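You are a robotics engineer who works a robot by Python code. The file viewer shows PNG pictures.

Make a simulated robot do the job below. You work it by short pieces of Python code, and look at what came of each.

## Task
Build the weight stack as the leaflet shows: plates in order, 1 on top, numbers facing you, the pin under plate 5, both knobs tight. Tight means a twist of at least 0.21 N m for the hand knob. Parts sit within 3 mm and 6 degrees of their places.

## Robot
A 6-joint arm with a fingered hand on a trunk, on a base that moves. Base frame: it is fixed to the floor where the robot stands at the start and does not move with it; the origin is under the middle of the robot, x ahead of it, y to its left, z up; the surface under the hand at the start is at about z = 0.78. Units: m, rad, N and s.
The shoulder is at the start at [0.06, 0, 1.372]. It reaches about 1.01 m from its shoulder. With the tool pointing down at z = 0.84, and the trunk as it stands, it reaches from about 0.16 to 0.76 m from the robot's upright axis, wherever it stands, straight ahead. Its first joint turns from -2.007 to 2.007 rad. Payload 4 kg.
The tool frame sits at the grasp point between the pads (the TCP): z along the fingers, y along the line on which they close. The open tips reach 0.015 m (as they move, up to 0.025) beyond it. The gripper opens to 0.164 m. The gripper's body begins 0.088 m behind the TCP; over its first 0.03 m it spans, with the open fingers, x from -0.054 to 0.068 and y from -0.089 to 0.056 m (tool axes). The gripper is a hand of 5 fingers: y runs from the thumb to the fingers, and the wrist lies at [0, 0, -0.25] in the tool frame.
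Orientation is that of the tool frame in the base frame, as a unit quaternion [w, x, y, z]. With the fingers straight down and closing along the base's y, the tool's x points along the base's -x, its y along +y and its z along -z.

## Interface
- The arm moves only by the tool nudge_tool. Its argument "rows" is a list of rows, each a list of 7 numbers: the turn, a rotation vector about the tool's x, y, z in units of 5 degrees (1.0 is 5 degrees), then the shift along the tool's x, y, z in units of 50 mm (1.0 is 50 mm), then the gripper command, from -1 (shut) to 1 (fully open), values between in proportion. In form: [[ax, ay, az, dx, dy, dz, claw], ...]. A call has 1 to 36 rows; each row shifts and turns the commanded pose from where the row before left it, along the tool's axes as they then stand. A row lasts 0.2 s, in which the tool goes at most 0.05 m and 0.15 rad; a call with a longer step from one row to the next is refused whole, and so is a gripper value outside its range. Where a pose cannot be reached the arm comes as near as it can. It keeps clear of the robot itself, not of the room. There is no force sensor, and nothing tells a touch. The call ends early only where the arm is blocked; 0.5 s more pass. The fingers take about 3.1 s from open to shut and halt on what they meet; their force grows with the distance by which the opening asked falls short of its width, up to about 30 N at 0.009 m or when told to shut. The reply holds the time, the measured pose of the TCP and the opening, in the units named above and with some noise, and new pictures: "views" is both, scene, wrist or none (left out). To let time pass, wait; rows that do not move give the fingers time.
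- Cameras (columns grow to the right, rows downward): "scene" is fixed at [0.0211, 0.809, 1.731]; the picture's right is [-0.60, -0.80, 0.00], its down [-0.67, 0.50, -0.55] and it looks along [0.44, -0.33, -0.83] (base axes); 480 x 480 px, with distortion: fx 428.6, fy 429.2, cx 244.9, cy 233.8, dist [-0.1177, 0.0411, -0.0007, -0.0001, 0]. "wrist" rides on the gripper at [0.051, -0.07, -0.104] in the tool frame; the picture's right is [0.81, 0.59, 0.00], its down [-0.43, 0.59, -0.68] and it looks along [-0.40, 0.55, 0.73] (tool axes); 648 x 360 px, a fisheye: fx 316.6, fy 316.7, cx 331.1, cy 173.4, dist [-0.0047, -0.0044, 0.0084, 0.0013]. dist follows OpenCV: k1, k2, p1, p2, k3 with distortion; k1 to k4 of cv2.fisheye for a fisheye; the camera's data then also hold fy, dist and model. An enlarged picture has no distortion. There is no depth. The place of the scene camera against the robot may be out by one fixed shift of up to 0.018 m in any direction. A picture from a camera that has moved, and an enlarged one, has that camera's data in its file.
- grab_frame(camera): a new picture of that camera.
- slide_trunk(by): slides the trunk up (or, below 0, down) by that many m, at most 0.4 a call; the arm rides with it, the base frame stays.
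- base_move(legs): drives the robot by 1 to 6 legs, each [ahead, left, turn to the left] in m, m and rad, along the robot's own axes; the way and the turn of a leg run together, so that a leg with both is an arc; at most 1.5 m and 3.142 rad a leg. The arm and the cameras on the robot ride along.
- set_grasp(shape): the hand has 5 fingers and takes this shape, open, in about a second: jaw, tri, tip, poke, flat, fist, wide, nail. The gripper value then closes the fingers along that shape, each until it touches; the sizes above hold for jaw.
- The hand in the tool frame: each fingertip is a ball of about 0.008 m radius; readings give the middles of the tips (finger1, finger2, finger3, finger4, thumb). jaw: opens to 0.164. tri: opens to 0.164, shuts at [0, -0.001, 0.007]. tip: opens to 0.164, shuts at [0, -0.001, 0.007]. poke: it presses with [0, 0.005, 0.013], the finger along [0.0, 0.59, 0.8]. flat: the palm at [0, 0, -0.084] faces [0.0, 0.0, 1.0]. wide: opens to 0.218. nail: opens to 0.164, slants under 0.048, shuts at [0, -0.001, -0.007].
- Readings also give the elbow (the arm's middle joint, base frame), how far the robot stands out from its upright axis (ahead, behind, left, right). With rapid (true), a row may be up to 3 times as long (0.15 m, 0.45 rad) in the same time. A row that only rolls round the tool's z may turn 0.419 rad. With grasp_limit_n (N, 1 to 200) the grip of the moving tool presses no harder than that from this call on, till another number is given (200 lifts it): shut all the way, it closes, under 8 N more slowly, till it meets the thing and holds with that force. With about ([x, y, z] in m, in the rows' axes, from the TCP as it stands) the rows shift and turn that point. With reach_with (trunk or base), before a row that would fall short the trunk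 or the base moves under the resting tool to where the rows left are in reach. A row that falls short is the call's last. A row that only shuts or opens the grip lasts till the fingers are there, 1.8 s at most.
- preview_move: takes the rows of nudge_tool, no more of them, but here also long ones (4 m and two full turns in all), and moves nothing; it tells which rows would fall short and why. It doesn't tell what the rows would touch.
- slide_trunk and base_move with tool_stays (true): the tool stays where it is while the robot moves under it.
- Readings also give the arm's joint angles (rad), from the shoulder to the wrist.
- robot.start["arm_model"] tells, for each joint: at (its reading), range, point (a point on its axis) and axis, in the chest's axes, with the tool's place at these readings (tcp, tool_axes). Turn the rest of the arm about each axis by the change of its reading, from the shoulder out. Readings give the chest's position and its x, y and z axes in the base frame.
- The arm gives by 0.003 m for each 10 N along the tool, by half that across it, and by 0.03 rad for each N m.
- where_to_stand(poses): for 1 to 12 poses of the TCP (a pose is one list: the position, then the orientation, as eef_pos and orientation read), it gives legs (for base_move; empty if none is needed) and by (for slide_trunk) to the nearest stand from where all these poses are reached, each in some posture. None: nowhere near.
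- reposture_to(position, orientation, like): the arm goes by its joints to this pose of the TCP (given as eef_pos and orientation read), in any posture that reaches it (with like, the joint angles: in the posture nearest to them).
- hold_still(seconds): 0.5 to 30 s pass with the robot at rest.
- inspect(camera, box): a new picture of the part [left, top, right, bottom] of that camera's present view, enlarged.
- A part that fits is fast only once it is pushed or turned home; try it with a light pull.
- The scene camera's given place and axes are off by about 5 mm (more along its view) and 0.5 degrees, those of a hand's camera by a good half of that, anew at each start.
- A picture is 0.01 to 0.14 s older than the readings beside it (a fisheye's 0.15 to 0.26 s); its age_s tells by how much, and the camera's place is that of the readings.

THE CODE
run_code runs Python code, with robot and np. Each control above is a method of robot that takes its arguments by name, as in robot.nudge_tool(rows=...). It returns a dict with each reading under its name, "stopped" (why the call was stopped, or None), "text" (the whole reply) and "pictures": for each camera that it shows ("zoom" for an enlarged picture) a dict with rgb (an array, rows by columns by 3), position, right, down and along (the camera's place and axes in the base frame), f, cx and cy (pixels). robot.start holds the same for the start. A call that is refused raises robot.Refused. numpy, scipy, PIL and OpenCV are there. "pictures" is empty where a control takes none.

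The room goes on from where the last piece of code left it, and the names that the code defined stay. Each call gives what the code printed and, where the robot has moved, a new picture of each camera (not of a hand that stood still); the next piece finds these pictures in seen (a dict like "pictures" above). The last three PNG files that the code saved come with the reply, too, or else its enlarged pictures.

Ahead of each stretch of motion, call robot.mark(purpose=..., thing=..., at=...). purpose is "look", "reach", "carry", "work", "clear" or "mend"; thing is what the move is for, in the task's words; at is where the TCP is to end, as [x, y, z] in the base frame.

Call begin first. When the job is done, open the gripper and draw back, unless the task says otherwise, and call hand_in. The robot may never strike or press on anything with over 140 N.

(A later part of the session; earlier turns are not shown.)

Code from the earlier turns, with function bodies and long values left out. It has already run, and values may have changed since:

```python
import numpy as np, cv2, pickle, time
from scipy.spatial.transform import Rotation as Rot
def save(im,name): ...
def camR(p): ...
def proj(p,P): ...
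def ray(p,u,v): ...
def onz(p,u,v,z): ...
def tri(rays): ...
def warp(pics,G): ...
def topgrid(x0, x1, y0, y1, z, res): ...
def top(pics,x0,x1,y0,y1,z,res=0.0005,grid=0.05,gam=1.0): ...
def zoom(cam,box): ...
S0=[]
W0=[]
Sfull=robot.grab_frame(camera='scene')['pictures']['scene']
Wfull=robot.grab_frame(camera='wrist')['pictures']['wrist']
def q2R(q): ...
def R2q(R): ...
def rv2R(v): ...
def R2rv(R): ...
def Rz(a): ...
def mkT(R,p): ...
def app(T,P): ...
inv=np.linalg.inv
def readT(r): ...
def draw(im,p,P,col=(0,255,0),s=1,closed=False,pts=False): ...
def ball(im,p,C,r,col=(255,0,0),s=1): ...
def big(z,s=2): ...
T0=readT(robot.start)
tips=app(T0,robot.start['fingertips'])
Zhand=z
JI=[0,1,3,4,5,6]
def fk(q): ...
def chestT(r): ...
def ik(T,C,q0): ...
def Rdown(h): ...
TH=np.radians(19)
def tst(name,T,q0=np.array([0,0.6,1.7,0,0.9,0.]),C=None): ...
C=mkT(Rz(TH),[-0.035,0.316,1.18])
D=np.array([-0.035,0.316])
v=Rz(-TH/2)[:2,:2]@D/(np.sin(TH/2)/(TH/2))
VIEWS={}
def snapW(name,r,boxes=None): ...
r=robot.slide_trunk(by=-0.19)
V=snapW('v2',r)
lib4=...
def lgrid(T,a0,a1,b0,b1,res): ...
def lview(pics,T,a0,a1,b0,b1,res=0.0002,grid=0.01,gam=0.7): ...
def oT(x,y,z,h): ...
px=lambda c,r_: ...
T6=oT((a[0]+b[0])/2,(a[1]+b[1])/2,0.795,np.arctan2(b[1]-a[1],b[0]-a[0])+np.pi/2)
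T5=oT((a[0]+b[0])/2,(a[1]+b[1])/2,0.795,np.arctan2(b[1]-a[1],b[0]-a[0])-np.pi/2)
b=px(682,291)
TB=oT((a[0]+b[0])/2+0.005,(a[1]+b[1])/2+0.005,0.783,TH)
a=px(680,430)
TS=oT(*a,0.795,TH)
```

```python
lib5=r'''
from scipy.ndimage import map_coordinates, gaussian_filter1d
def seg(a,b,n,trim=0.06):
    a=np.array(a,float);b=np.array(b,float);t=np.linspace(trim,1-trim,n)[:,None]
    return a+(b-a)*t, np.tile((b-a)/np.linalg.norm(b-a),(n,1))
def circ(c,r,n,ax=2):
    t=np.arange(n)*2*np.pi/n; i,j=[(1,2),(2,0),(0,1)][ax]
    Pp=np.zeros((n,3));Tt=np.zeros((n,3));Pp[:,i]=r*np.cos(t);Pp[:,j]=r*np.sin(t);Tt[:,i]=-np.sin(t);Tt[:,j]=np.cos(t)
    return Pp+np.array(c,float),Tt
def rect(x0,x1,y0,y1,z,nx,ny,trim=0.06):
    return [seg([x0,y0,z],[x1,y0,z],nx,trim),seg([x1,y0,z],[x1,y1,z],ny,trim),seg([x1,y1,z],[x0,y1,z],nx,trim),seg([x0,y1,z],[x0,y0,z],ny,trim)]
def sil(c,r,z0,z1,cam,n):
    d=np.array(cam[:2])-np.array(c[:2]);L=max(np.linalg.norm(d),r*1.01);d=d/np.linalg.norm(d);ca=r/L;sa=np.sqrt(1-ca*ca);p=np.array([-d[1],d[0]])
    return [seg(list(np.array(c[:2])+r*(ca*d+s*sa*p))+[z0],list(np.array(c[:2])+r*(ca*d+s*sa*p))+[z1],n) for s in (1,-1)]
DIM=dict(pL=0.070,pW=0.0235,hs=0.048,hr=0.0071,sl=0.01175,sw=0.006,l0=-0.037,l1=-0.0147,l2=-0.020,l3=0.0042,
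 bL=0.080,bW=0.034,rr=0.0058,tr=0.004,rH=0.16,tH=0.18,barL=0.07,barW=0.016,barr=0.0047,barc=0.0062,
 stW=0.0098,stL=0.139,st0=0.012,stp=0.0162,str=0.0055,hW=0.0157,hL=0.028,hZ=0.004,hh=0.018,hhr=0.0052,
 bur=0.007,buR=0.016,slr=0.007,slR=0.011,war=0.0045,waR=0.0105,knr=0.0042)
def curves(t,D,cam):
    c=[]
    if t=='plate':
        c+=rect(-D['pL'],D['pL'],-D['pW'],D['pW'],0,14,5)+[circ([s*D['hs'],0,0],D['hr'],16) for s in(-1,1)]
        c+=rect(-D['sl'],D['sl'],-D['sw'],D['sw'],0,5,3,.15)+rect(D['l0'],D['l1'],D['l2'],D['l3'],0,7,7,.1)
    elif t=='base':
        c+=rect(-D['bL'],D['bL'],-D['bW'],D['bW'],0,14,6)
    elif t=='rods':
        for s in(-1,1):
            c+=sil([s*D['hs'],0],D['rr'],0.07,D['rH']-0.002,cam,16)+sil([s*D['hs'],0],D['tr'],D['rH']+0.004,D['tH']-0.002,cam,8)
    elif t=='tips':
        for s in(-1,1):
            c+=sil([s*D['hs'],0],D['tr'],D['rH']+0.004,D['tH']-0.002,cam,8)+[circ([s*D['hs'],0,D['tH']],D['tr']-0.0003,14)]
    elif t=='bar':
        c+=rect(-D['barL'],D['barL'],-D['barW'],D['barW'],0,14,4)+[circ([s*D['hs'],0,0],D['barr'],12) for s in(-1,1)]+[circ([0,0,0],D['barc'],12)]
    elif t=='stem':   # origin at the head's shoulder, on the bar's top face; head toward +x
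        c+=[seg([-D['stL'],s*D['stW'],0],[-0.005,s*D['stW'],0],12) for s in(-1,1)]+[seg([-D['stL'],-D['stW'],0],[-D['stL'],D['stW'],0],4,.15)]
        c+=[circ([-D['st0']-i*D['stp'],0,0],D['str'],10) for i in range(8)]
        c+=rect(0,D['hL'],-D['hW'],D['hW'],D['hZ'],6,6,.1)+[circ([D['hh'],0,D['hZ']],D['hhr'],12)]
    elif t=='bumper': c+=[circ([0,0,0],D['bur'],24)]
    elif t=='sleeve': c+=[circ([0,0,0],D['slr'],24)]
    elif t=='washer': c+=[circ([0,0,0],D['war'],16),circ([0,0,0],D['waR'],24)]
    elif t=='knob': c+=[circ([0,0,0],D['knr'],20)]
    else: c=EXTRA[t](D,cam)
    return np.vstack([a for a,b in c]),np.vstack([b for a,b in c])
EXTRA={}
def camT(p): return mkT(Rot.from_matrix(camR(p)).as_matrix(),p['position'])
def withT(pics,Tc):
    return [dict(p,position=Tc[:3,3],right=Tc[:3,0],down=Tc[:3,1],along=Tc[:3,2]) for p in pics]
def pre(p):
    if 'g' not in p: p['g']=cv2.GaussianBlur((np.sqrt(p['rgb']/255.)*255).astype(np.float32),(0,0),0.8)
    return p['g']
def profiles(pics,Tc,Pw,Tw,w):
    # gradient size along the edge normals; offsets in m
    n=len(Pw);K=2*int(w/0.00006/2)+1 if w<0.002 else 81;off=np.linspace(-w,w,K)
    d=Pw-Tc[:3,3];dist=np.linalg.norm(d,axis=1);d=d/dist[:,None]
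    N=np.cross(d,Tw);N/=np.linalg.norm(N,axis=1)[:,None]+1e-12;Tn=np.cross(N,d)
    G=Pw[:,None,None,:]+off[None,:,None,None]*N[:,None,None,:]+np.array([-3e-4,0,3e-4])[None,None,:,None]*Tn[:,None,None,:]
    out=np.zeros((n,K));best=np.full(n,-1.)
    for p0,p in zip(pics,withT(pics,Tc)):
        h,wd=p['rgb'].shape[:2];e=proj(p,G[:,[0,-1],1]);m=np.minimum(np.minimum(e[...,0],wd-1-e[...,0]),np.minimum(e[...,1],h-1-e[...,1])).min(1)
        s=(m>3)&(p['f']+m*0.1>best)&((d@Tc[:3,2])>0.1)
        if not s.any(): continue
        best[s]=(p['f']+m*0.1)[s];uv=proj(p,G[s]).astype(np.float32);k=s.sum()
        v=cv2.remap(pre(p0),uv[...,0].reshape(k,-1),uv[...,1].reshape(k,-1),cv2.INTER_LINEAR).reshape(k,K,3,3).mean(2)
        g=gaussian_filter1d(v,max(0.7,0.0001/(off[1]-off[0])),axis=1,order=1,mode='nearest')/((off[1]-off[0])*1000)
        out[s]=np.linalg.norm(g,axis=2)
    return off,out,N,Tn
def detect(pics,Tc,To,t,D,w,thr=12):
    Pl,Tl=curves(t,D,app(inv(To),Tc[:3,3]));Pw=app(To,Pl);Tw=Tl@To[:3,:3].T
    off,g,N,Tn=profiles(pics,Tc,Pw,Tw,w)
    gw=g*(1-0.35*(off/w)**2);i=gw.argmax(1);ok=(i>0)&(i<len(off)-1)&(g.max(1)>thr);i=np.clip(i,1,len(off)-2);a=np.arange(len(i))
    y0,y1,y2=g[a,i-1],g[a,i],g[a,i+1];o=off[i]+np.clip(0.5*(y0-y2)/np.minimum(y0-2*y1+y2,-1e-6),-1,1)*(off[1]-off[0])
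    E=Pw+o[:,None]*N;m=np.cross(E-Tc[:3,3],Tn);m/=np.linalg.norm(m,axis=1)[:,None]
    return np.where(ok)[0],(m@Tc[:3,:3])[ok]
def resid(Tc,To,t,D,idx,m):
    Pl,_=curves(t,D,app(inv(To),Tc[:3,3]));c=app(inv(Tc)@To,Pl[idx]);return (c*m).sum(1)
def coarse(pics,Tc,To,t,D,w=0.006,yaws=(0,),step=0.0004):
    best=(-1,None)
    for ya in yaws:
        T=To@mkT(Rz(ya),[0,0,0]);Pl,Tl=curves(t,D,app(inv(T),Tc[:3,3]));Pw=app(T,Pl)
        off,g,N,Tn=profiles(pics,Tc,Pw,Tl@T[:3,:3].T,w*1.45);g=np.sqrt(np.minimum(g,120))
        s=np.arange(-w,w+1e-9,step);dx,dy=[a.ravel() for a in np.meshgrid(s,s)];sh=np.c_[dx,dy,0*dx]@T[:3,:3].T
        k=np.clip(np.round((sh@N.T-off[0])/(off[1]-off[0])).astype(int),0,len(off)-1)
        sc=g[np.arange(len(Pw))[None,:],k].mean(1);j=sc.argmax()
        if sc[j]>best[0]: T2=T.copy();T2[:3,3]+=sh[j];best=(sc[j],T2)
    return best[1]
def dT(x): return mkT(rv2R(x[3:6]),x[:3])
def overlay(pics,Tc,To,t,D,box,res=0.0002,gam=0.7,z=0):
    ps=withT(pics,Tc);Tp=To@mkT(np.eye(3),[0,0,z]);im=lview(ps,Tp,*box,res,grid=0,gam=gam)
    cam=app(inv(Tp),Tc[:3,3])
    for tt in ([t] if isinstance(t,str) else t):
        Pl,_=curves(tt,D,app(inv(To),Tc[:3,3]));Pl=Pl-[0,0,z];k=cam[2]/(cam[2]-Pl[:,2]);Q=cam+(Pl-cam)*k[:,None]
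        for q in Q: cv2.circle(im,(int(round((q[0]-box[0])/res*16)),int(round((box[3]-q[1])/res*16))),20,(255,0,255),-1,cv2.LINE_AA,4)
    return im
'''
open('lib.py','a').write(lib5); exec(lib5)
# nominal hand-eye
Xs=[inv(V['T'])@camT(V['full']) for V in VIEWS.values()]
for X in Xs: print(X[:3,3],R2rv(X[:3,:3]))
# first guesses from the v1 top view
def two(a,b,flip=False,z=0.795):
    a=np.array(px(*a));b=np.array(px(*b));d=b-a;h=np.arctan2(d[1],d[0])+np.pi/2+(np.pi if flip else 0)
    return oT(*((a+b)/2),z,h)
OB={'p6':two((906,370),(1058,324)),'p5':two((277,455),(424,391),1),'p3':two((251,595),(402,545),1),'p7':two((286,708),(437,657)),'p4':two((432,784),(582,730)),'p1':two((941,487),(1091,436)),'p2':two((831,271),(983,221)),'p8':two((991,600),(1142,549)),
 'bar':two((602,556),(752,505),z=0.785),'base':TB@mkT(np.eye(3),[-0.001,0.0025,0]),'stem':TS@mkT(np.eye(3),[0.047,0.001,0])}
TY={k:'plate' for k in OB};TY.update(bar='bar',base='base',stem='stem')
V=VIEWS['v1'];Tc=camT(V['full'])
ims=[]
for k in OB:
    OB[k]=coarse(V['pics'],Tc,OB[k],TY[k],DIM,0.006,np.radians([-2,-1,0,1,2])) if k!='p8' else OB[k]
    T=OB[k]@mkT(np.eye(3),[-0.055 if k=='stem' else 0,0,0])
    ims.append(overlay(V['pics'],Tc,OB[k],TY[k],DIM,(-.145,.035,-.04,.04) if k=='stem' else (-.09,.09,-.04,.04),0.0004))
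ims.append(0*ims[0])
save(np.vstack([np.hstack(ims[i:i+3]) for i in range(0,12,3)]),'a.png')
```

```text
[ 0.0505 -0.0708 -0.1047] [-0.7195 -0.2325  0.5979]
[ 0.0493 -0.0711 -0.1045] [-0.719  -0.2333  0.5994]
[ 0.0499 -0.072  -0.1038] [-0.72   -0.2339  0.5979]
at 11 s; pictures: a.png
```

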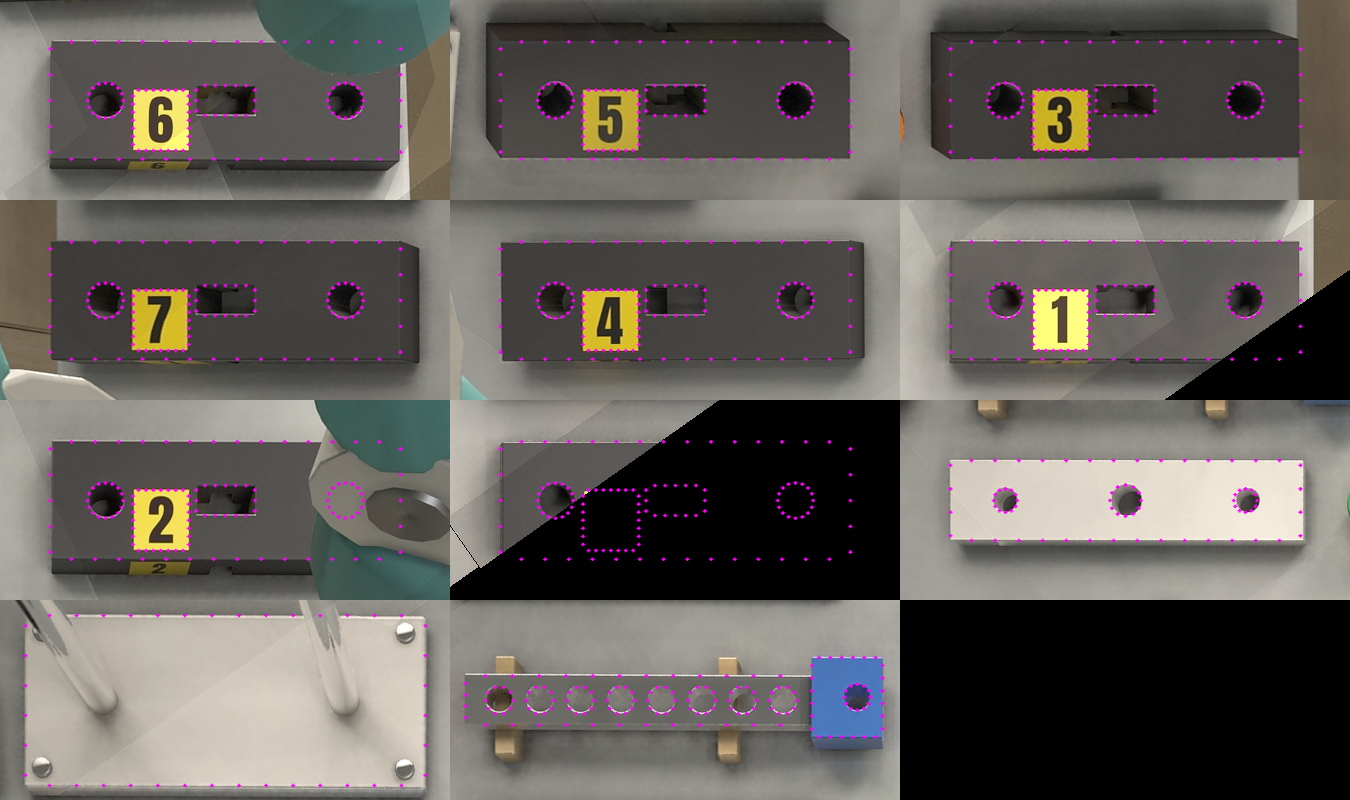

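```python
lib6=r'''
from scipy.sparse import lil_matrix
class BA:
    def __init__(s): s.p={};s.pri={};s.obs={}
    def add(s,k,v,sig):
        if k not in s.p: s.p[k]=np.atleast_1d(np.array(v,float));s.pri[k]=(s.p[k].copy(),np.ones_like(s.p[k])*sig)
    def D(s): return {k:(s.p['d_'+k][0] if 'd_'+k in s.p else v) for k,v in DIM.items()}
    def cam(s,v):
        if v.startswith('S'): return TS0@dT(s.p['scene'])
        return camT(VIEWS[v]['full'])@dT(s.p['v_'+v])@dT(s.p['X'])
    def obj(s,k):
        k=ALIAS.get(k,k);o=s.p['o_'+k];return oT(o[0],o[1],s.p['z_'+TY[k]][0],o[2])
    def addobj(s,k,T):
        s.add('o_'+k,[T[0,3],T[1,3],np.arctan2(T[1,1],T[0,1])],[1,1,1 if TY[k] in('plate','bar','base','stem') else 1e-4]);s.add('z_'+TY[k],T[2,3],0.05)
    def addview(s,v): s.add('v_'+v,np.zeros(6),np.array([.0005]*3+[.0015]*3))
    def det(s,v,k,w,To=None):
        Tc=s.cam(v);s.obs[v,k]=detect(VIEWS[v]['pics'],Tc,s.obj(k) if To is None else To,TY[k],s.D(),w)
    def res1(s,v,k,D): return resid(s.cam(v),s.obj(k),TY[k],D,*s.obs[v,k])
    def solve(s,sc=0.0002,it=6):
        keys=list(s.p);sl={};n=0
        for k in keys: sl[k]=slice(n,n+len(s.p[k]));n+=len(s.p[k])
        for _ in range(it):
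            H=np.zeros((n,n));b=np.zeros(n);D=s.D()
            for k in keys:
                m,sg=s.pri[k];i=np.arange(n)[sl[k]];H[i,i]+=1/sg**2;b[i]+=(s.p[k]-m)/sg**2
            for (v,k) in s.obs:
                if len(s.obs[v,k][0])<4: continue
                r=s.res1(v,k,D);ka=ALIAS.get(k,k)
                dep=(['scene'] if v.startswith('S') else ['X','v_'+v])+['o_'+ka,'z_'+TY[ka]]+['d_'+d for d in USES[TY[k]] if 'd_'+d in s.p]
                J=[];I=[]
                for q in dep:
                    for j in range(len(s.p[q])):
                        s.p[q][j]+=1e-6;J.append((s.res1(v,k,s.D() if q[:2]=='d_' else D)-r)/1e-6);s.p[q][j]-=1e-6;I.append(sl[q].start+j)
                J=np.array(J).T;w=1/(1+(r/sc)**2)/(0.0005 if v.startswith('S') else 0.0003)**2
                H[np.ix_(I,I)]+=J.T@(J*w[:,None]);b[I]+=J.T@(w*r)
            dx=-np.linalg.solve(H,b)
            for k in keys: s.p[k]=s.p[k]+dx[sl[k]]
        C=np.sqrt(np.diag(np.linalg.inv(H)));s.sd={k:C[sl[k]] for k in keys}
    def rep(s,pre=''):
        for k in s.p:
            if k.startswith(pre): print(k,s.p[k],'+-',s.sd[k])
    def q(s):
        D=s.D();o={}
        for (v,k) in s.obs:
            r=s.res1(v,k,D);o.setdefault(v,[]).append('%s:%d/%.2f'%(k,len(r),1000*np.median(abs(r)) if len(r) else 0))
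        for v in o: print(v,' '.join(o[v]))
ALIAS={'rods':'base','tips':'base'}
USES=dict(plate='pL pW hs hr sl sw l0 l1 l2 l3'.split(),base=['bL','bW'],rods='hs rr tr rH tH'.split(),tips='hs tr rH tH'.split(),bar='barL barW barr barc hs'.split(),stem='stW stL st0 stp str hW hL hZ hh hhr'.split(),bumper=['bur'],sleeve=['slr'],washer=['war','waR'],knob=['knr'])
'''
open('lib.py','a').write(lib6); exec(lib6)
TS0=camT(Sfull); VIEWS['S0']=dict(full=Sfull,pics=S0)
TY['rods']='rods';TY['tips']='tips'
B=BA()
B.add('X',np.zeros(6),np.array([.003]*3+[.005]*3))
sh=TS0[:3,:3].T@np.array([0.012,0.014,0.0])
B.add('scene',np.r_[sh,0,0,0],np.array([.015]*3+[.01]*3))
for d in USES['plate']+USES['base']+USES['bar']+USES['stem']: B.add('d_'+d,DIM[d],0.002)
for k in OB: B.addobj(k,OB[k])
for v in('start','v1','v2'): B.addview(v)
vis={'v1':'p1 p2 p3 p4 p5 p6 p7 bar base stem','start':'p2 p3 p5 bar base stem','v2':'p1 p3 p5 bar base stem','S0':'p1 p2 p3 p4 p5 p6 p7 p8 bar base stem'}
for v in vis:
    for k in vis[v].split():
        To=coarse(VIEWS[v]['pics'],B.cam(v),B.obj(k),TY[k],DIM,0.008 if v=='S0' else 0.004,np.radians([-2,-1,0,1,2]))
        if v=='S0': print(k,(To-B.obj(k))[:3,3])
        B.det(v,k,0.0012,To)
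B.solve(0.003,3);B.solve(0.0005,3)
for w in (0.001,0.0006):
    for v,k in list(B.obs): B.det(v,k,w)
    B.solve()
B.rep();B.q()
```

```text
p1 [-0.0061 -0.0021  0.    ]
p2 [-0.0049 -0.0004  0.    ]
p3 [-0.0097  0.0034  0.    ]
p4 [-0.0098  0.003   0.    ]
p5 [-0.0091  0.0039  0.    ]
p6 [-0.0059 -0.0014  0.    ]
p7 [-0.0101  0.0045  0.    ]
p8 [-0.0073 -0.0034  0.    ]
bar [-0.0062 -0.0042  0.    ]
base [-0.0068  0.0001  0.    ]
stem [-0.0077  0.0016  0.    ]
X [ 0.0005  0.0004 -0.0002  0.003   0.0005 -0.0004] +- [0.0029 0.0029 0.0029 0.0011 0.0031 0.0033]
scene [-0.0152 -0.0049  0.017  -0.0007 -0.0052  0.0059] +- [0.0039 0.0032 0.0037 0.0009 0.0026 0.0037]
d_pL [0.07] +- [0.0002]
d_pW [0.0235] +- [0.0001]
d_hs [0.0481] +- [0.0002]
d_hr [0.0069] +- [0.]
d_sl [0.0116] +- [0.0001]
d_sw [0.0057] +- [0.]
d_l0 [-0.0371] +- [0.0001]
d_l1 [-0.0149] +- [0.0001]
d_l2 [-0.0201] +- [0.0001]
d_l3 [0.0041] +- [0.]
d_bL [0.0799] +- [0.0003]
d_bW [0.034] +- [0.0001]
d_barL [0.0701] +- [0.0002]
d_barW [0.0159] +- [0.0001]
d_barr [0.0047] +- [0.]
d_barc [0.0061] +- [0.0001]
d_stW [0.0094] +- [0.0001]
d_stL [0.1382] +- [0.0005]
d_st0 [0.0116] +- [0.0001]
d_stp [0.0161] +- [0.0001]
d_str [0.0056] +- [0.]
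d_hW [0.0155] +- [0.0001]
d_hL [0.028] +- [0.0001]
d_hZ [0.0036] +- [0.0002]
d_hh [0.018] +- [0.0001]
d_hhr [0.0051] +- [0.0001]
o_p6 [0.5419 0.3096 0.2897] +- [0.003  0.0031 0.0046]
z_plate [0.7928] +- [0.0032]
o_p5 [ 0.4947  0.6906 -2.7304] +- [0.0033 0.0032 0.0045]
o_p3 [ 0.4062  0.7051 -2.8145] +- [0.0033 0.0032 0.0045]
o_p7 [0.3382 0.684  0.328 ] +- [0.0033 0.0031 0.0046]
o_p4 [0.2932 0.5961 0.3526] +- [0.0031 0.0031 0.0046]
o_p1 [0.4727 0.2892 0.329 ] +- [0.003  0.003  0.0046]
o_p2 [0.603  0.3553 0.3329] +- [0.0031 0.0032 0.0046]
o_p8 [0.4041 0.2584 0.3317] +- [0.003  0.003  0.0049]
o_bar [0.4312 0.4953 0.3282] +- [0.003  0.003  0.0045]
z_bar [0.7886] +- [0.0033]
o_base [0.5648 0.5405 0.3294] +- [0.0031 0.0032 0.0046]
z_base [0.7839] +- [0.0033]
o_stem [0.5058 0.4465 0.3299] +- [0.003  0.003  0.0045]
z_stem [0.7973] +- [0.0032]
v_start [-0.0003 -0.      0.0002 -0.001  -0.0018 -0.0002] +- [0.0004 0.0004 0.0003 0.001  0.0009 0.0009]
v_v1 [-0.0002 -0.0002 -0.0002 -0.      0.0011 -0.0005] +- [0.0003 0.0004 0.0003 0.0009 0.0009 0.0009]
v_v2 [ 0.0005  0.0003 -0.0001  0.0013  0.0008  0.0006] +- [0.0003 0.0004 0.0004 0.001  0.0009 0.0009]
v1 p1:109/0.09 p2:90/0.08 p3:114/0.07 p4:114/0.09 p5:112/0.09 p6:108/0.08 p7:114/0.11 bar:72/0.04 base:39/0.05 stem:140/0.12
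start p2:87/0.08 p3:114/0.06 p5:112/0.07 bar:72/0.04 base:39/0.06 stem:143/0.09
v2 p1:93/0.06 p3:85/0.08 p5:114/0.07 bar:72/0.05 base:39/0.07 stem:144/0.13
S0 p1:114/0.09 p2:110/0.09 p3:114/0.11 p4:114/0.09 p5:114/0.11 p6:114/0.09 p7:114/0.11 p8:110/0.09 bar:72/0.12 base:39/0.12 stem:140/0.23
at 11 s; pictures: none, as the robot has not moved
```

```python
def cray(v,Pn):
    Tn=camT(VIEWS[v]['full']);Tc=B.cam(v);d=Tc[:3,:3]@Tn[:3,:3].T@(np.array(Pn)-Tn[:3,3]);return Tc[:3,3],d/np.linalg.norm(d)
sp=lambda c,r_:(0.85-r_*0.0006,0.9-c*0.0006,0.78)
pts={'bu1':((508,688),(483,498)),'bu2':((184,559),(169,371)),'sl1':((879,661),(831,481)),'sl2':((846,876),(799,690)),'wa1':((751,803),(731,604)),'wa2':((828,809),(805,610)),'kn1':((696,855),(666,660)),'pin':((977,795),(884,642)),'tipL':((661,262),(219,103)),'tipR':((865,190),(490,13))}
PT={}
for k,(a,b) in pts.items():
    X,e=tri([cray('S0',sp(*a)),cray('v1',px(*b)+(0.796,))]);PT[k]=X;print(k,X,np.array(e), app(inv(B.obj('base')),X))
o,d=cray('S0',sp(111,311));PT['kn2']=o+d*(PT['kn1'][2]-o[2])/d[2];print(PT['kn2'])
for k,t in dict(bu1='bumper',bu2='bumper',sl1='sleeve',sl2='sleeve',wa1='washer',wa2='washer',kn1='knob',kn2='knob').items():
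    TY[k]=t;B.addobj(k,oT(*PT[k],TH))
ims=[]
for v in ('v1','v2','S0'):
    ims.append(np.hstack([overlay(VIEWS[v]['pics'],B.cam(v),B.obj(k),TY[k],B.D(),(-.025,.025,-.03,.025),0.0002) for k in ('bu1','sl1','wa1','kn1','bu2','kn2')]))
save(np.vstack(ims),'a.png')
DIM['tH']=float((PT['tipL'][2]+PT['tipR'][2])/2-B.obj('base')[2,3]);DIM['rH']=DIM['tH']-0.021
ims=[]
for v,s in (('v1',-1),('v1',1),('S0',-1),('S0',1)):
    Tc=B.cam(v);Tb=B.obj('base');c=app(Tb,[s*0.048,0,DIM['tH']-0.015]);d=c-Tc[:3,3];d/=np.linalg.norm(d);x=np.cross(d,[0,0,1]);x/=np.linalg.norm(x);Tp=mkT(np.array([x,np.cross(-d,x),-d]).T,c)
    ims.append(lview(withT(VIEWS[v]['pics'],Tc),Tp,-.012,.012,-.025,.02,0.00007,grid=0.005,gam=1))
save(np.hstack(ims),'b.png')
```

```text
bu1 [0.4495 0.6102 0.7941] [0.0001 0.0001] [-0.1032 -0.0865  0.0102]
bu2 [0.5258 0.7992 0.7939] [0.0002 0.0002] [-0.2574  0.0468  0.01  ]
sl1 [0.4582 0.3997 0.8066] [0.0002 0.0002] [ 0.0988 -0.1464  0.0226]
sl2 [0.3352 0.4184 0.8049] [0. 0.] [ 0.0412 -0.2568  0.021 ]
wa1 [0.3864 0.4639 0.7808] [0.0001 0.0001] [ 0.0148 -0.1936 -0.0031]
wa2 [0.3829 0.4182 0.7802] [0. 0.] [ 0.0568 -0.2117 -0.0037]
kn1 [0.352  0.5005 0.7924] [0.0002 0.0002] [-0.031  -0.2143  0.0085]
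pin [0.3644 0.3667 0.8511] [0. 0.] [ 0.0996 -0.2459  0.0672]
tipL [0.549  0.5869 1.005 ] [0.0004 0.0004] [-0.049   0.0001  0.2211]
tipR [0.5802 0.4952 1.0053] [0.0001 0.0001] [ 0.0479 -0.0001  0.2214]
[0.6728 0.8417 0.7924]
at 11 s; pictures: a.png, b.png
```

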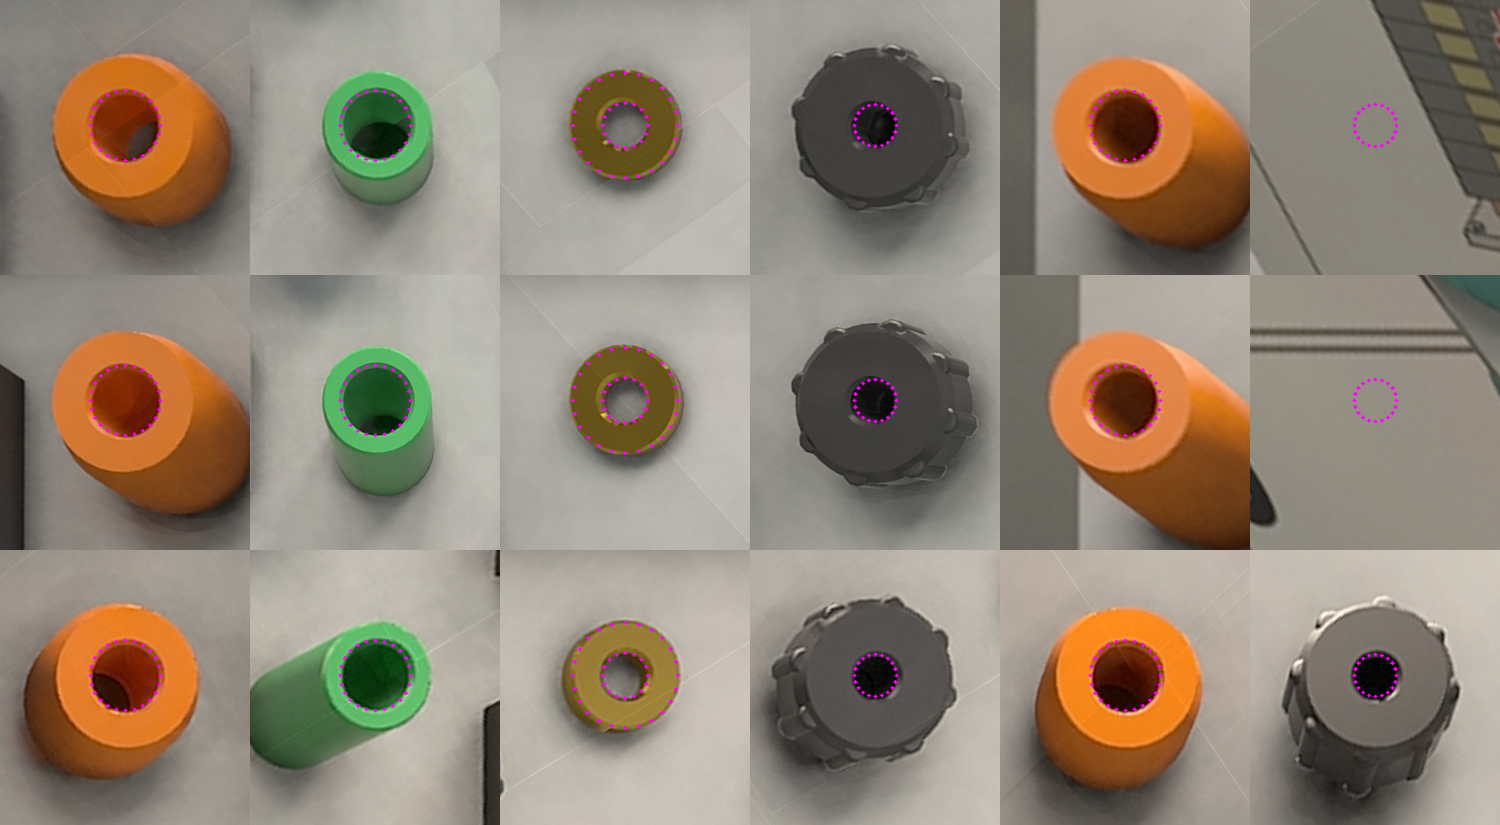

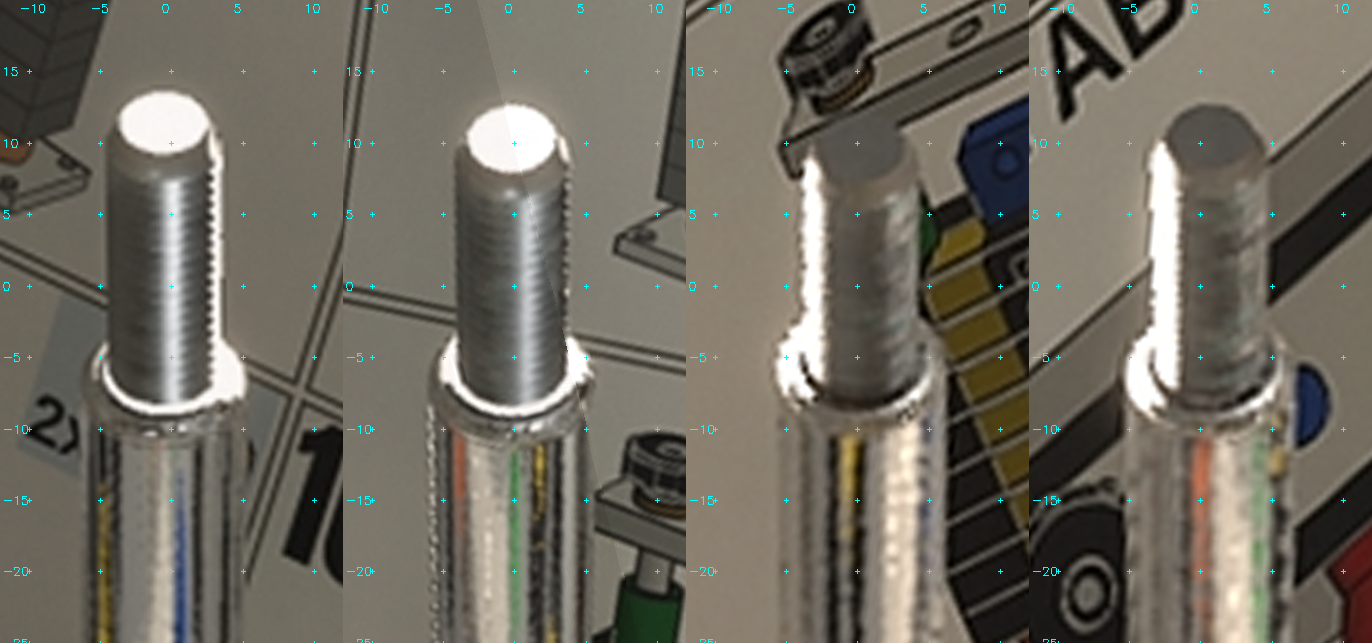

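```python
Tsc=B.cam('S0')
def onplane(p,u,v,P0,n):
    d=ray(p,u,v);o=np.asarray(p['position']);return o+d*np.dot(P0-o,n)/np.dot(d,n)
zh=withT([Zhand],Tsc)[0]
def fing(ang,pix,off=0):
    e=np.array([np.cos(np.radians(ang)),np.sin(np.radians(ang)),0]);n=T0[:3,:3]@np.cross(e,[0,0,1])
    n*=np.sign(np.dot(n,zh['position']-T0[:3,3]))
    for (u,v),o in zip(pix,off):
        X=app(inv(T0),onplane(zh,(u+.5)/2-.5,(v+.5)/2-.5,T0[:3,3]+n*o,n));print(ang,'r %.4f z %.4f'%(X@e,X[2]))
fing(-18,[(578,458),(633,624),(653,720),(675,757)],[0,0.0105,0.0095,0])
fing(126,[(258,385),(160,525),(122,604),(105,637)],[0,0.0105,0.0095,0])
im=big(zh)
for t in tips: ball(im,zh,t,0.008,s=2)
draw(im,zh,app(T0,[[0.051,-0.07,-0.104],[0,0,-0.084],[0,0,-0.25]]),(255,255,0),2,pts=True)
for zz in(-0.084,-0.135): draw(im,zh,app(T0,circ([0,0,zz],0.056,50)[0]),(0,255,0),2,True)
save(im,'a.png')
# board: scene view corners
z=zoom('scene',[50,85,260,305]);zc=withT([z],Tsc)[0];save(big(z),'b.png');Zboard=zc
z=zoom('scene',[225,110,365,250]);zc=withT([z],Tsc)[0];im=big(z)
for t in app(readT(r),r['fingertips']): ball(im,zc,t,0.008,s=2)
save(im,'c.png')
```

```text
-18 r 0.0385 z -0.0829
-18 r 0.0676 z -0.0456
-18 r 0.0792 z -0.0128
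-18 r 0.0850 z 0.0081
126 r 0.0546 z -0.0906
126 r 0.0818 z -0.0501
126 r 0.0932 z -0.0182
126 r 0.0988 z 0.0051
at 11 s; pictures: a.png, b.png, c.png
```

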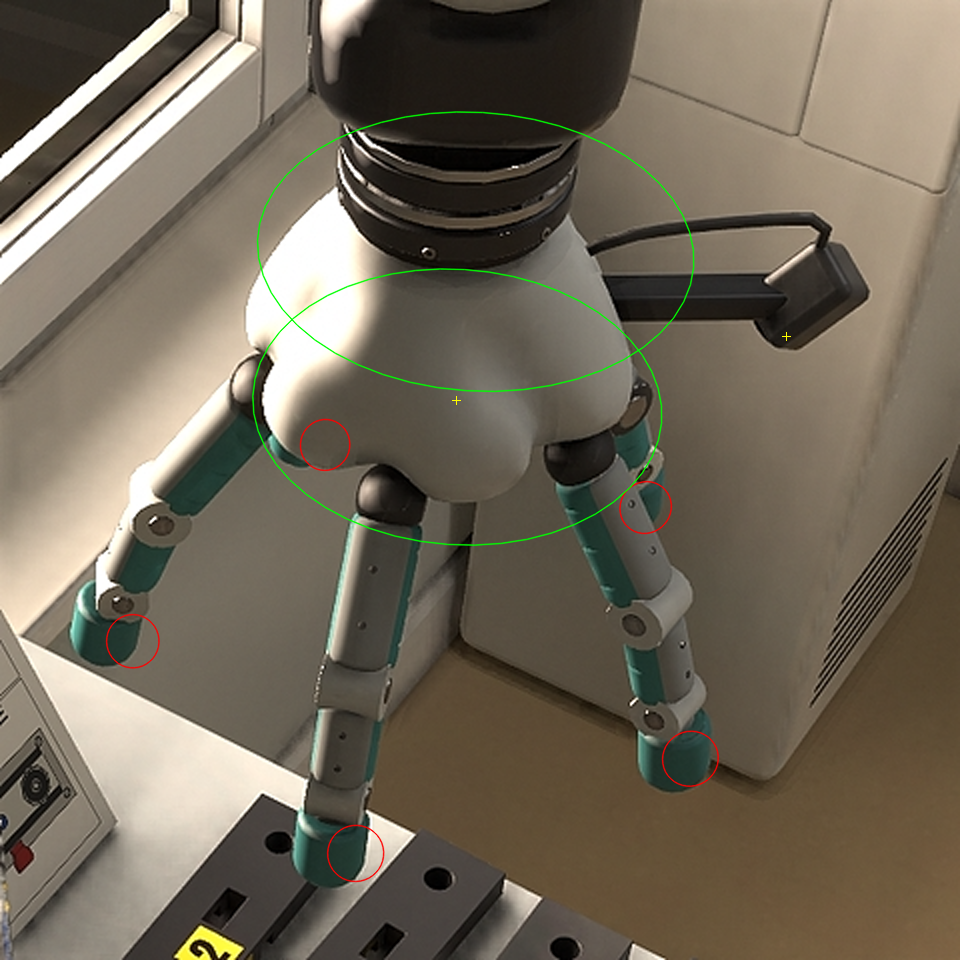

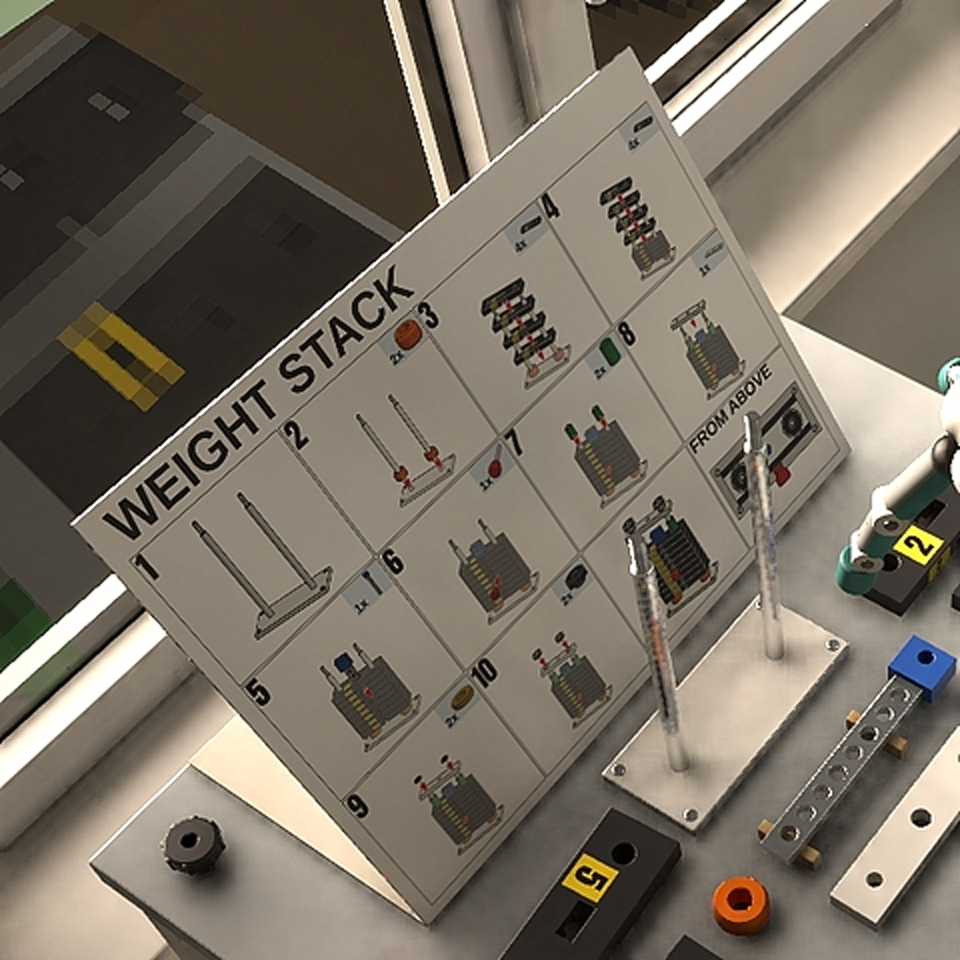

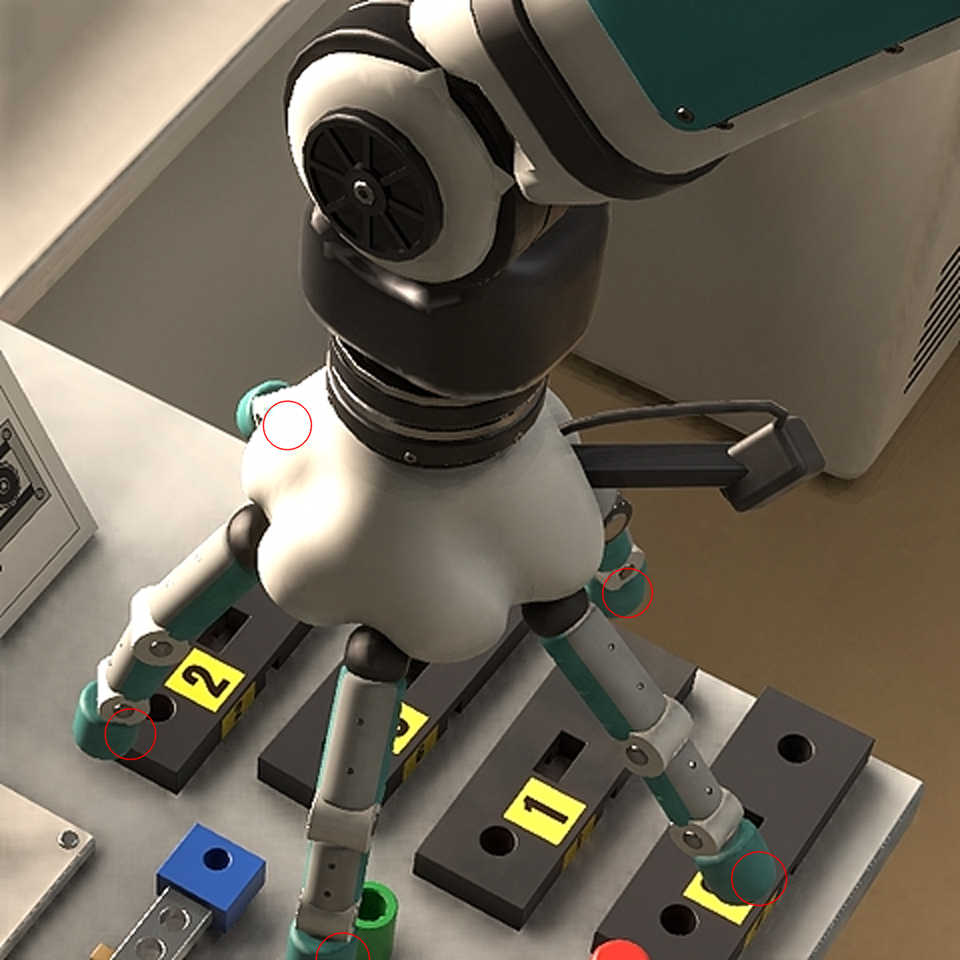

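```python
TBs=B.obj('base');h2=lambda u,v:((u+.5)/2-.5,(v+.5)/2-.5)
bl=app(inv(TBs),onz(Zboard,*h2(428,922),0.777));br=app(inv(TBs),onz(Zboard,*h2(848,455),0.777))
tl=app(inv(TBs),onplane(Zboard,*h2(72,520),app(TBs,bl),TBs[:3,0]));tr_=app(inv(TBs),onplane(Zboard,*h2(628,47),app(TBs,br),TBs[:3,0]))
print(bl,br,tl,tr_, app(inv(TBs),onz(Zboard,*h2(192,762),0.777)),app(inv(TBs),onz(Zboard,*h2(90,862),0.777)))
lib7=r'''
def c2r(c): return 0.008+0.041*(c+1)
def r2c(r_): return (r_-0.008)/0.041-1
def finger_pts(ang,rt,zt=0.007):
    b=np.array([0.0465,-0.087]);tip=np.array([rt,zt]);L1,L2,L3=0.048,0.034,0.023
    if zt<0: u=(tip-b)/np.linalg.norm(tip-b)
    else: a=np.radians(np.interp(rt,[0.008,0.09],[-8,12]));u=np.array([np.sin(a),np.cos(a)])
    dip=tip-L3*u;d=dip-b;D=min(np.linalg.norm(d),L1+L2-1e-5);d=d/np.linalg.norm(d)
    a=(L1**2-L2**2+D*D)/(2*D);h=np.sqrt(max(L1**2-a*a,0));pip=b+a*d+h*np.array([d[1],-d[0]])
    Q=np.vstack([np.linspace(b,pip,7)[:-1],np.linspace(pip,dip,5)[:-1],np.linspace(dip,tip,4)]);e=np.radians(ang)
    return np.c_[Q[:,0]*np.cos(e),Q[:,0]*np.sin(e),Q[:,1],np.r_[np.full(10,0.0105),np.full(3,0.0095),0.008]]
def hand_spheres(c,shape='tri'):
    rt=c2r(c);S=[];N=[]
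    for n,a in (('f1',-18),('f2',54),('f3',126),('f4',198),('th',270)):
        Q=finger_pts(a,0.119,-0.011) if (shape!='jaw' and n in('f1','f4')) else finger_pts(a,rt)
        S.append(Q);N+=[n]*len(Q)
    t=np.arange(20)*np.pi/10
    for rr_,zz,rad in((0.048,-0.096,0.012),(0.03,-0.096,0.012),(0.012,-0.096,0.012),(0.04,-0.12,0.016)):
        S.append(np.c_[rr_*np.cos(t),rr_*np.sin(t),0*t+zz,0*t+rad]);N+=['palm']*20
    S.append([[0,0,-0.16,0.04],[0,0,-0.2,0.05],[0,0,-0.25,0.055]]);N+=['wrist']*3
    S.append([[0.056,-0.077,-0.113,0.02],[0.038,-0.052,-0.12,0.012]]);N+=['cam']*2
    return np.vstack(S),N
def sd_box(Q,T,lo,hi):
    q=app(inv(T),Q);lo=np.array(lo);hi=np.array(hi);d=np.abs(q-(lo+hi)/2)-(hi-lo)/2
    return np.linalg.norm(np.maximum(d,0),axis=1)+np.minimum(d.max(1),0)
def sd_cyl(Q,T,R_,z0,z1):
    q=app(inv(T),Q);d=np.c_[np.hypot(q[:,0],q[:,1])-R_,np.abs(q[:,2]-(z0+z1)/2)-(z1-z0)/2]
    return np.linalg.norm(np.maximum(d,0),axis=1)+np.minimum(d.max(1),0)
SHAPE=dict(plate=('b',[-.07,-.0235,-.016],[.07,.0235,0]),bar=('b',[-.07,-.016,-.012],[.07,.016,0]),base=('b',[-.08,-.034,-.008],[.08,.034,0]),bumper=('c',.016,-.018,0),sleeve=('c',.011,-.029,0),washer=('c',.011,-.004,0),knob=('c',.0175,-.016,0))
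PLACED={}
def pose(k): return PLACED[k] if k in PLACED else B.obj(k)
def obstacles():
    O={};Tb=B.obj('base')
    for k,t in TY.items():
        if t in SHAPE and 'o_'+k in B.p: O[k]=(SHAPE[t][0],pose(k))+SHAPE[t][1:]
    Ts=pose('stem');O['stem']=('b',Ts,[-.139,-.01,-.008],[0,.01,0]);O['head']=('b',Ts,[0,-.0155,-.012],[.028,.0155,.004])
    for i,x in enumerate((-.122,-.033)): O['sup%d'%i]=('b',B.obj('stem'),[x-.004,-.02,-.021],[x+.004,.02,-.008])
    for n,s in(('L',-1),('R',1)):
        T=Tb@mkT(np.eye(3),[s*.048,0,0]);O['rod'+n]=('c',T,.006,0,DIM['rH']);O['tip'+n]=('c',T,.004,0,DIM['tH'])
    O['table']=('b',Tb,[-.31,-.3,-.03],[.31,.26,ZT()-Tb[2,3]])
    O['board']=('b',Tb@mkT(rv2R([-BOARD[2],0,0]),[0,BOARD[0],ZT()-Tb[2,3]]),[-BOARD[3],0,0],[BOARD[3],.008,BOARD[1]])
    Tp=mkT(np.eye(3),PT['pin']);O['holder']=('c',Tp,.011,-.075,-.024);O['holderfoot']=('c',Tp,.016,-.075,-.07)
    if 'pin' not in PLACED: O['pin']=('c',Tp,.011,-.025,0)
    return O
def ZT(): return B.p['z_plate'][0]-0.016
def clearance(Ts,cs,shape='tri',skip=(),held=None,show=0.008):
    O=obstacles();best={}
    for i,(T,c) in enumerate(zip(Ts,cs)):
        S,N=hand_spheres(c,shape)
        if held is not None: S=np.vstack([S,held]);N=N+['held']*len(held)
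        Q=app(T,S[:,:3])
        for k,o in O.items():
            if k in skip: continue
            d=(sd_box if o[0]=='b' else sd_cyl)(Q,*o[1:])-S[:,3]
            for j in np.where(d<show)[0]:
                key=(k,N[j])
                if key not in best or d[j]<best[key][0]: best[key]=(d[j],i)
    print('clear:',', '.join('%s/%s %.1f@%d'%(k[0],k[1],1000*v[0],v[1]) for k,v in sorted(best.items(),key=lambda a:a[1][0])) or 'all over %d mm'%(show*1000),'(%d rows)'%len(Ts))
from scipy.spatial.transform import Slerp
def path(Ts,blend=0.03,v=0.2,w=0.6,acc=0.5,nmin=2,slow=None):
    # smooth path through poses Ts (corners rounded), sampled in rows of 0.2 s
    Ps=np.array([T[:3,3] for T in Ts]);Rs=Rot.from_matrix([T[:3,:3] for T in Ts])
    L=[max(np.linalg.norm(Ps[i+1]-Ps[i]),np.linalg.norm((Rs[i].inv()*Rs[i+1]).as_rotvec())*v/w,1e-5) for i in range(len(Ts)-1)]
    S=np.r_[0,np.cumsum(L)];n=max(int(S[-1]/0.0005),20);s=np.linspace(0,S[-1],n+1)
    Q=np.c_[[np.interp(s,S,Ps[:,j]) for j in range(3)]].T;q=Slerp(S,Rs)(s).as_quat()
    for i in range(1,len(q)):
        if q[i]@q[i-1]<0:q[i]*=-1
    X=np.c_[Q,q];k=int(min(blend,S[-1]*0.9)/(s[1]-s[0])/2)
    if k>0 and len(Ts)>2:
        Xp=np.vstack([2*X[0]-X[k:0:-1],X,2*X[-1]-X[-2:-k-2:-1]]);X=np.c_[[np.convolve(Xp[:,j],np.ones(2*k+1)/(2*k+1),'valid') for j in range(7)]].T
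    vm=np.minimum(v,np.minimum(np.sqrt(2*acc*s+1e-4),np.sqrt(2*acc*(S[-1]-s)+1e-4)))
    if slow:
        for (a,b,vs) in slow:
            a=a if a>=0 else S[-1]+a;b=b if b>0 else S[-1]+b
            vm=np.minimum(vm,np.sqrt(vs**2+2*acc*np.maximum(0,np.maximum(a-s,s-b))))
    t=np.r_[0,np.cumsum(np.diff(s)/(0.5*(vm[1:]+vm[:-1])))];m=max(int(np.ceil(t[-1]/0.2)),nmin)
    si=np.interp(np.linspace(0,t[-1],m+1)[1:],t,s);Y=np.c_[[np.interp(si,s,X[:,j]) for j in range(7)]].T
    out=[mkT(Rot.from_quat(y[3:]).as_matrix(),y[:3]) for y in Y];out[-1]=Ts[-1].copy();return out
ST=dict(T=None,c=1.0,r=None,shape='tri')
def torows(Ts,cs):
    rows=[];T=ST['T']
    for Tn,c in zip(Ts,cs):
        d=inv(T)@Tn;rows.append([float(a) for a in np.r_[R2rv(d[:3,:3])/np.radians(5),d[:3,3]/0.05,np.clip(c,-1,1)]]);T=Tn
    return rows
def joints(Ts):
    C=chestT(ST['r']);q=np.array(ST['r']['joint angles'])[JI];Qs=[];E=[]
    for T in Ts: q,e=ik(T,C,q);Qs.append(q);E.append(e)
    Qs=np.array(Qs);print('q min',Qs.min(0).round(2),'max',Qs.max(0).round(2),'end',Qs[-1].round(2),'err %.4f'%max(E),'step',np.abs(np.diff(Qs,axis=0)).max().round(2) if len(Qs)>1 else 0)
    return Qs
def cramp(c1,n,c0=None,start=0):
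    c0=ST['c'] if c0 is None else c0
    return [c0]*start+[c1]*(n-start)
def cest(cs):
    c=ST['c'];o=[]
    for x in cs: c=c+np.clip(x-c,-0.125,0.125);o.append(c)
    return o
LOG=[]
def go(Ts,cs,**kw):
    if np.isscalar(cs): cs=[cs]*len(Ts)
    for i in range(0,len(Ts),36):
        r=robot.nudge_tool(rows=torows(Ts[i:i+36],cs[i:i+36]),views='none',**kw)
        ST.update(T=Ts[i:i+36][-1].copy(),c=cs[i:i+36][-1],r=r)
        d=inv(ST['T'])@readT(r);LOG.append((ST['T'].copy(),{k:v for k,v in r.items() if k!='pictures'}))
        print('t',r['time'],'pos',r['eef_pos'],'off(tool) mm',(1000*d[:3,3]).round(1),'mrad',(1000*R2rv(d[:3,:3])).round(0),'w',r['gripper_width'],'stopped',r['stopped'])
        if r['stopped']: print(r['text']);raise RuntimeError('stopped')
    return r
def up(T,dz): T=T.copy();T[2,3]+=dz;return T
def at(p,h): return mkT(Rdown(h),p)
'''
open('lib.py','a').write(lib7); exec(lib7)
BOARD=(float((bl[1]+br[1])/2),float(np.hypot(*(tl-bl)[1:])),float(np.arctan2((tl-bl)[1],(tl-bl)[2])),float(max(abs(bl[0]),abs(br[0]))));print(BOARD)
DIM['rH']=DIM['tH']-0.024
ST.update(T=readT(r),r=r,c=1.0)
HB=B.p['o_base'][2]
Tpre=at([PT['bu1'][0],PT['bu1'][1],0.85],HB)
P1=path([ST['T'],at([0.43,0.58,0.92],HB+0.25),Tpre],0.08)
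cs=cramp(r2c(0.031),len(P1))
clearance(P1,cest(cs),show=0.02);joints(P1)
print(robot.preview_move(rows=torows(P1,cs))['text']); print(app(Tpre,r['fingertips']))
```

```text
[-0.2078  0.0583 -0.0069] [ 0.2086  0.0555 -0.0069] [-0.2078  0.2083  0.258 ] [0.2086 0.2033 0.2597] [-0.2084  0.2476 -0.0069] [-0.2894  0.2476 -0.0069]
(0.056886940445292467, 0.3044376260173459, 0.5149955711772487, 0.2085894478779053)
clear: all over 20 mm (13 rows)
q min [-0.25  0.24  1.86 -0.    0.56 -1.3 ] max [ 0.09  0.72  2.2  -0.    0.7   0.25] end [-0.25  0.72  1.86 -0.    0.56  0.25] err 0.0000 step 0.15
every row is in reach
fingertips at the last pose, as now bent (base frame): [[0.377, 0.704, 0.861], [0.5, 0.683, 0.843], [0.535, 0.583, 0.843], [0.45, 0.49, 0.861], [0.363, 0.58, 0.843]]
[[0.3779 0.7054 0.8608]
 [0.501  0.6832 0.843 ]
 [0.536  0.5836 0.843 ]
 [0.4513 0.4919 0.8615]
 [0.364  0.5803 0.8431]]
at 11 s; pictures: scene, wrist
```

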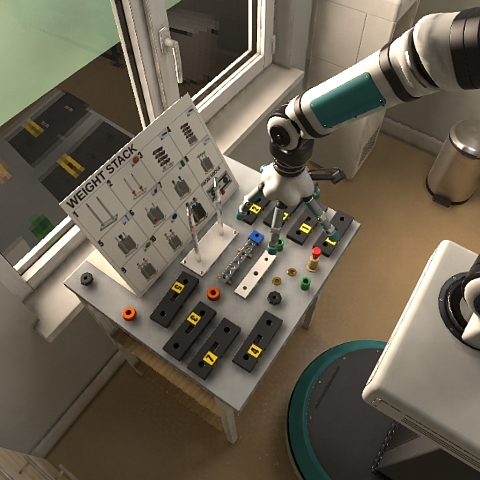

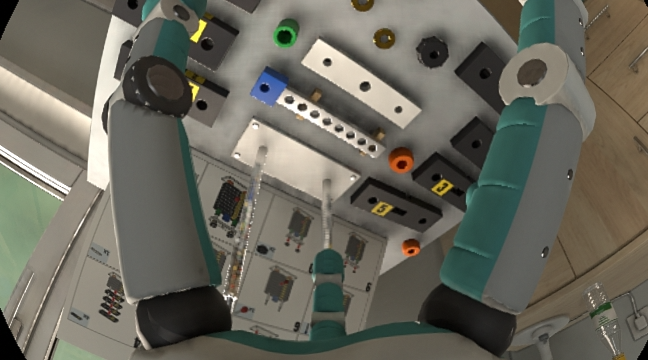

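```python
def cmd_pose():
    # the commanded pose as the previews tell it
    A=[];Bq=[];ft=np.array(ST['r']['fingertips'])
    for rv in ([0,0,0],[0,0,.3],[0,0,-.3],[.2,0,0],[0,.2,0]):
        for sh in ([0,0,0],[.1,0,-.05],[-.1,0,-.05],[0,-.1,-.05]):
            o=robot.preview_move(rows=[[float(a) for a in np.r_[np.array(rv)/np.radians(5),np.array(sh)/0.05,ST['c']]]])
            k=[q for q in o if q.startswith('fingertips')]
            if k: A.append(app(mkT(rv2R(rv),sh),ft));Bq.append(o[k[0]])
    A=np.vstack(A);Bq=np.vstack(Bq);R,_=Rot.align_vectors(Bq-Bq.mean(0),A-A.mean(0));T=mkT(R.as_matrix(),Bq.mean(0)-R.apply(A.mean(0)))
    return T,np.abs(app(T,A)-Bq).max()
Tc_,e=cmd_pose();print(Tc_,e,inv(Tc_)@readT(r))
ST['T']=Tc_
P1=path([ST['T'],at([0.43,0.58,0.92],HB+0.25),Tpre],0.08)
r=go(P1,r2c(0.031));print(r['text'])
V=snapW('v3',r);print((inv(V['T'])@camT(V['full']))[:3,3])
```

```text
[[-1.      0.0028 -0.0018  0.4209]
 [ 0.0028  1.      0.002   0.4216]
 [ 0.0018  0.002  -1.      0.984 ]
 [ 0.      0.      0.      1.    ]] 0.0011299108972396832 [[ 1.      0.0008 -0.0018 -0.0013]
 [-0.0008  1.     -0.002   0.0012]
 [ 0.0018  0.002   1.     -0.0004]
 [ 0.      0.      0.      1.    ]]
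t 14.3 pos [0.4505, 0.6092, 0.8489] off(tool) mm [-1.3  0.6  1.1] mrad [-3. -0. -6.] w 0.0458 stopped None
time: 14.3
eef_pos: [0.4505, 0.6092, 0.8489]
orientation: [0.001, 0.579, 0.815, 0.001]
gripper_width: 0.0458
shape: tri
fingertips: [[0.1123, -0.0358, -0.0106], [0.0176, 0.0249, 0.006], [-0.0185, 0.0249, 0.006], [-0.1131, -0.0369, -0.011], [0.0002, -0.0302, 0.0076]]
joint angles: [-0.243, 0.712, 0.0, 1.871, -0.003, 0.555, 0.241]
elbow: [0.2372, 0.4721, 1.4248]
joints allow a turn about the tool's z of: [2.793, -3.142]
trunk travel left (down, up): [-0.71, 0.28]
robot x, y, heading: [-0.0338, 0.3141, 0.328]
stands out: [0.618, 0.325, 0.308, 0.308]
chest position: [-0.0344, 0.315, 1.1802]
chest axes: [[0.9453, 0.3261, -0.0016], [-0.3261, 0.9453, -0.0014], [0.0011, 0.0018, 1.0]]
[ 0.0509 -0.0686 -0.1048]
at 14 s; pictures: scene, wrist, 154_zoom.png, 155_zoom.png, 156_zoom.png
```

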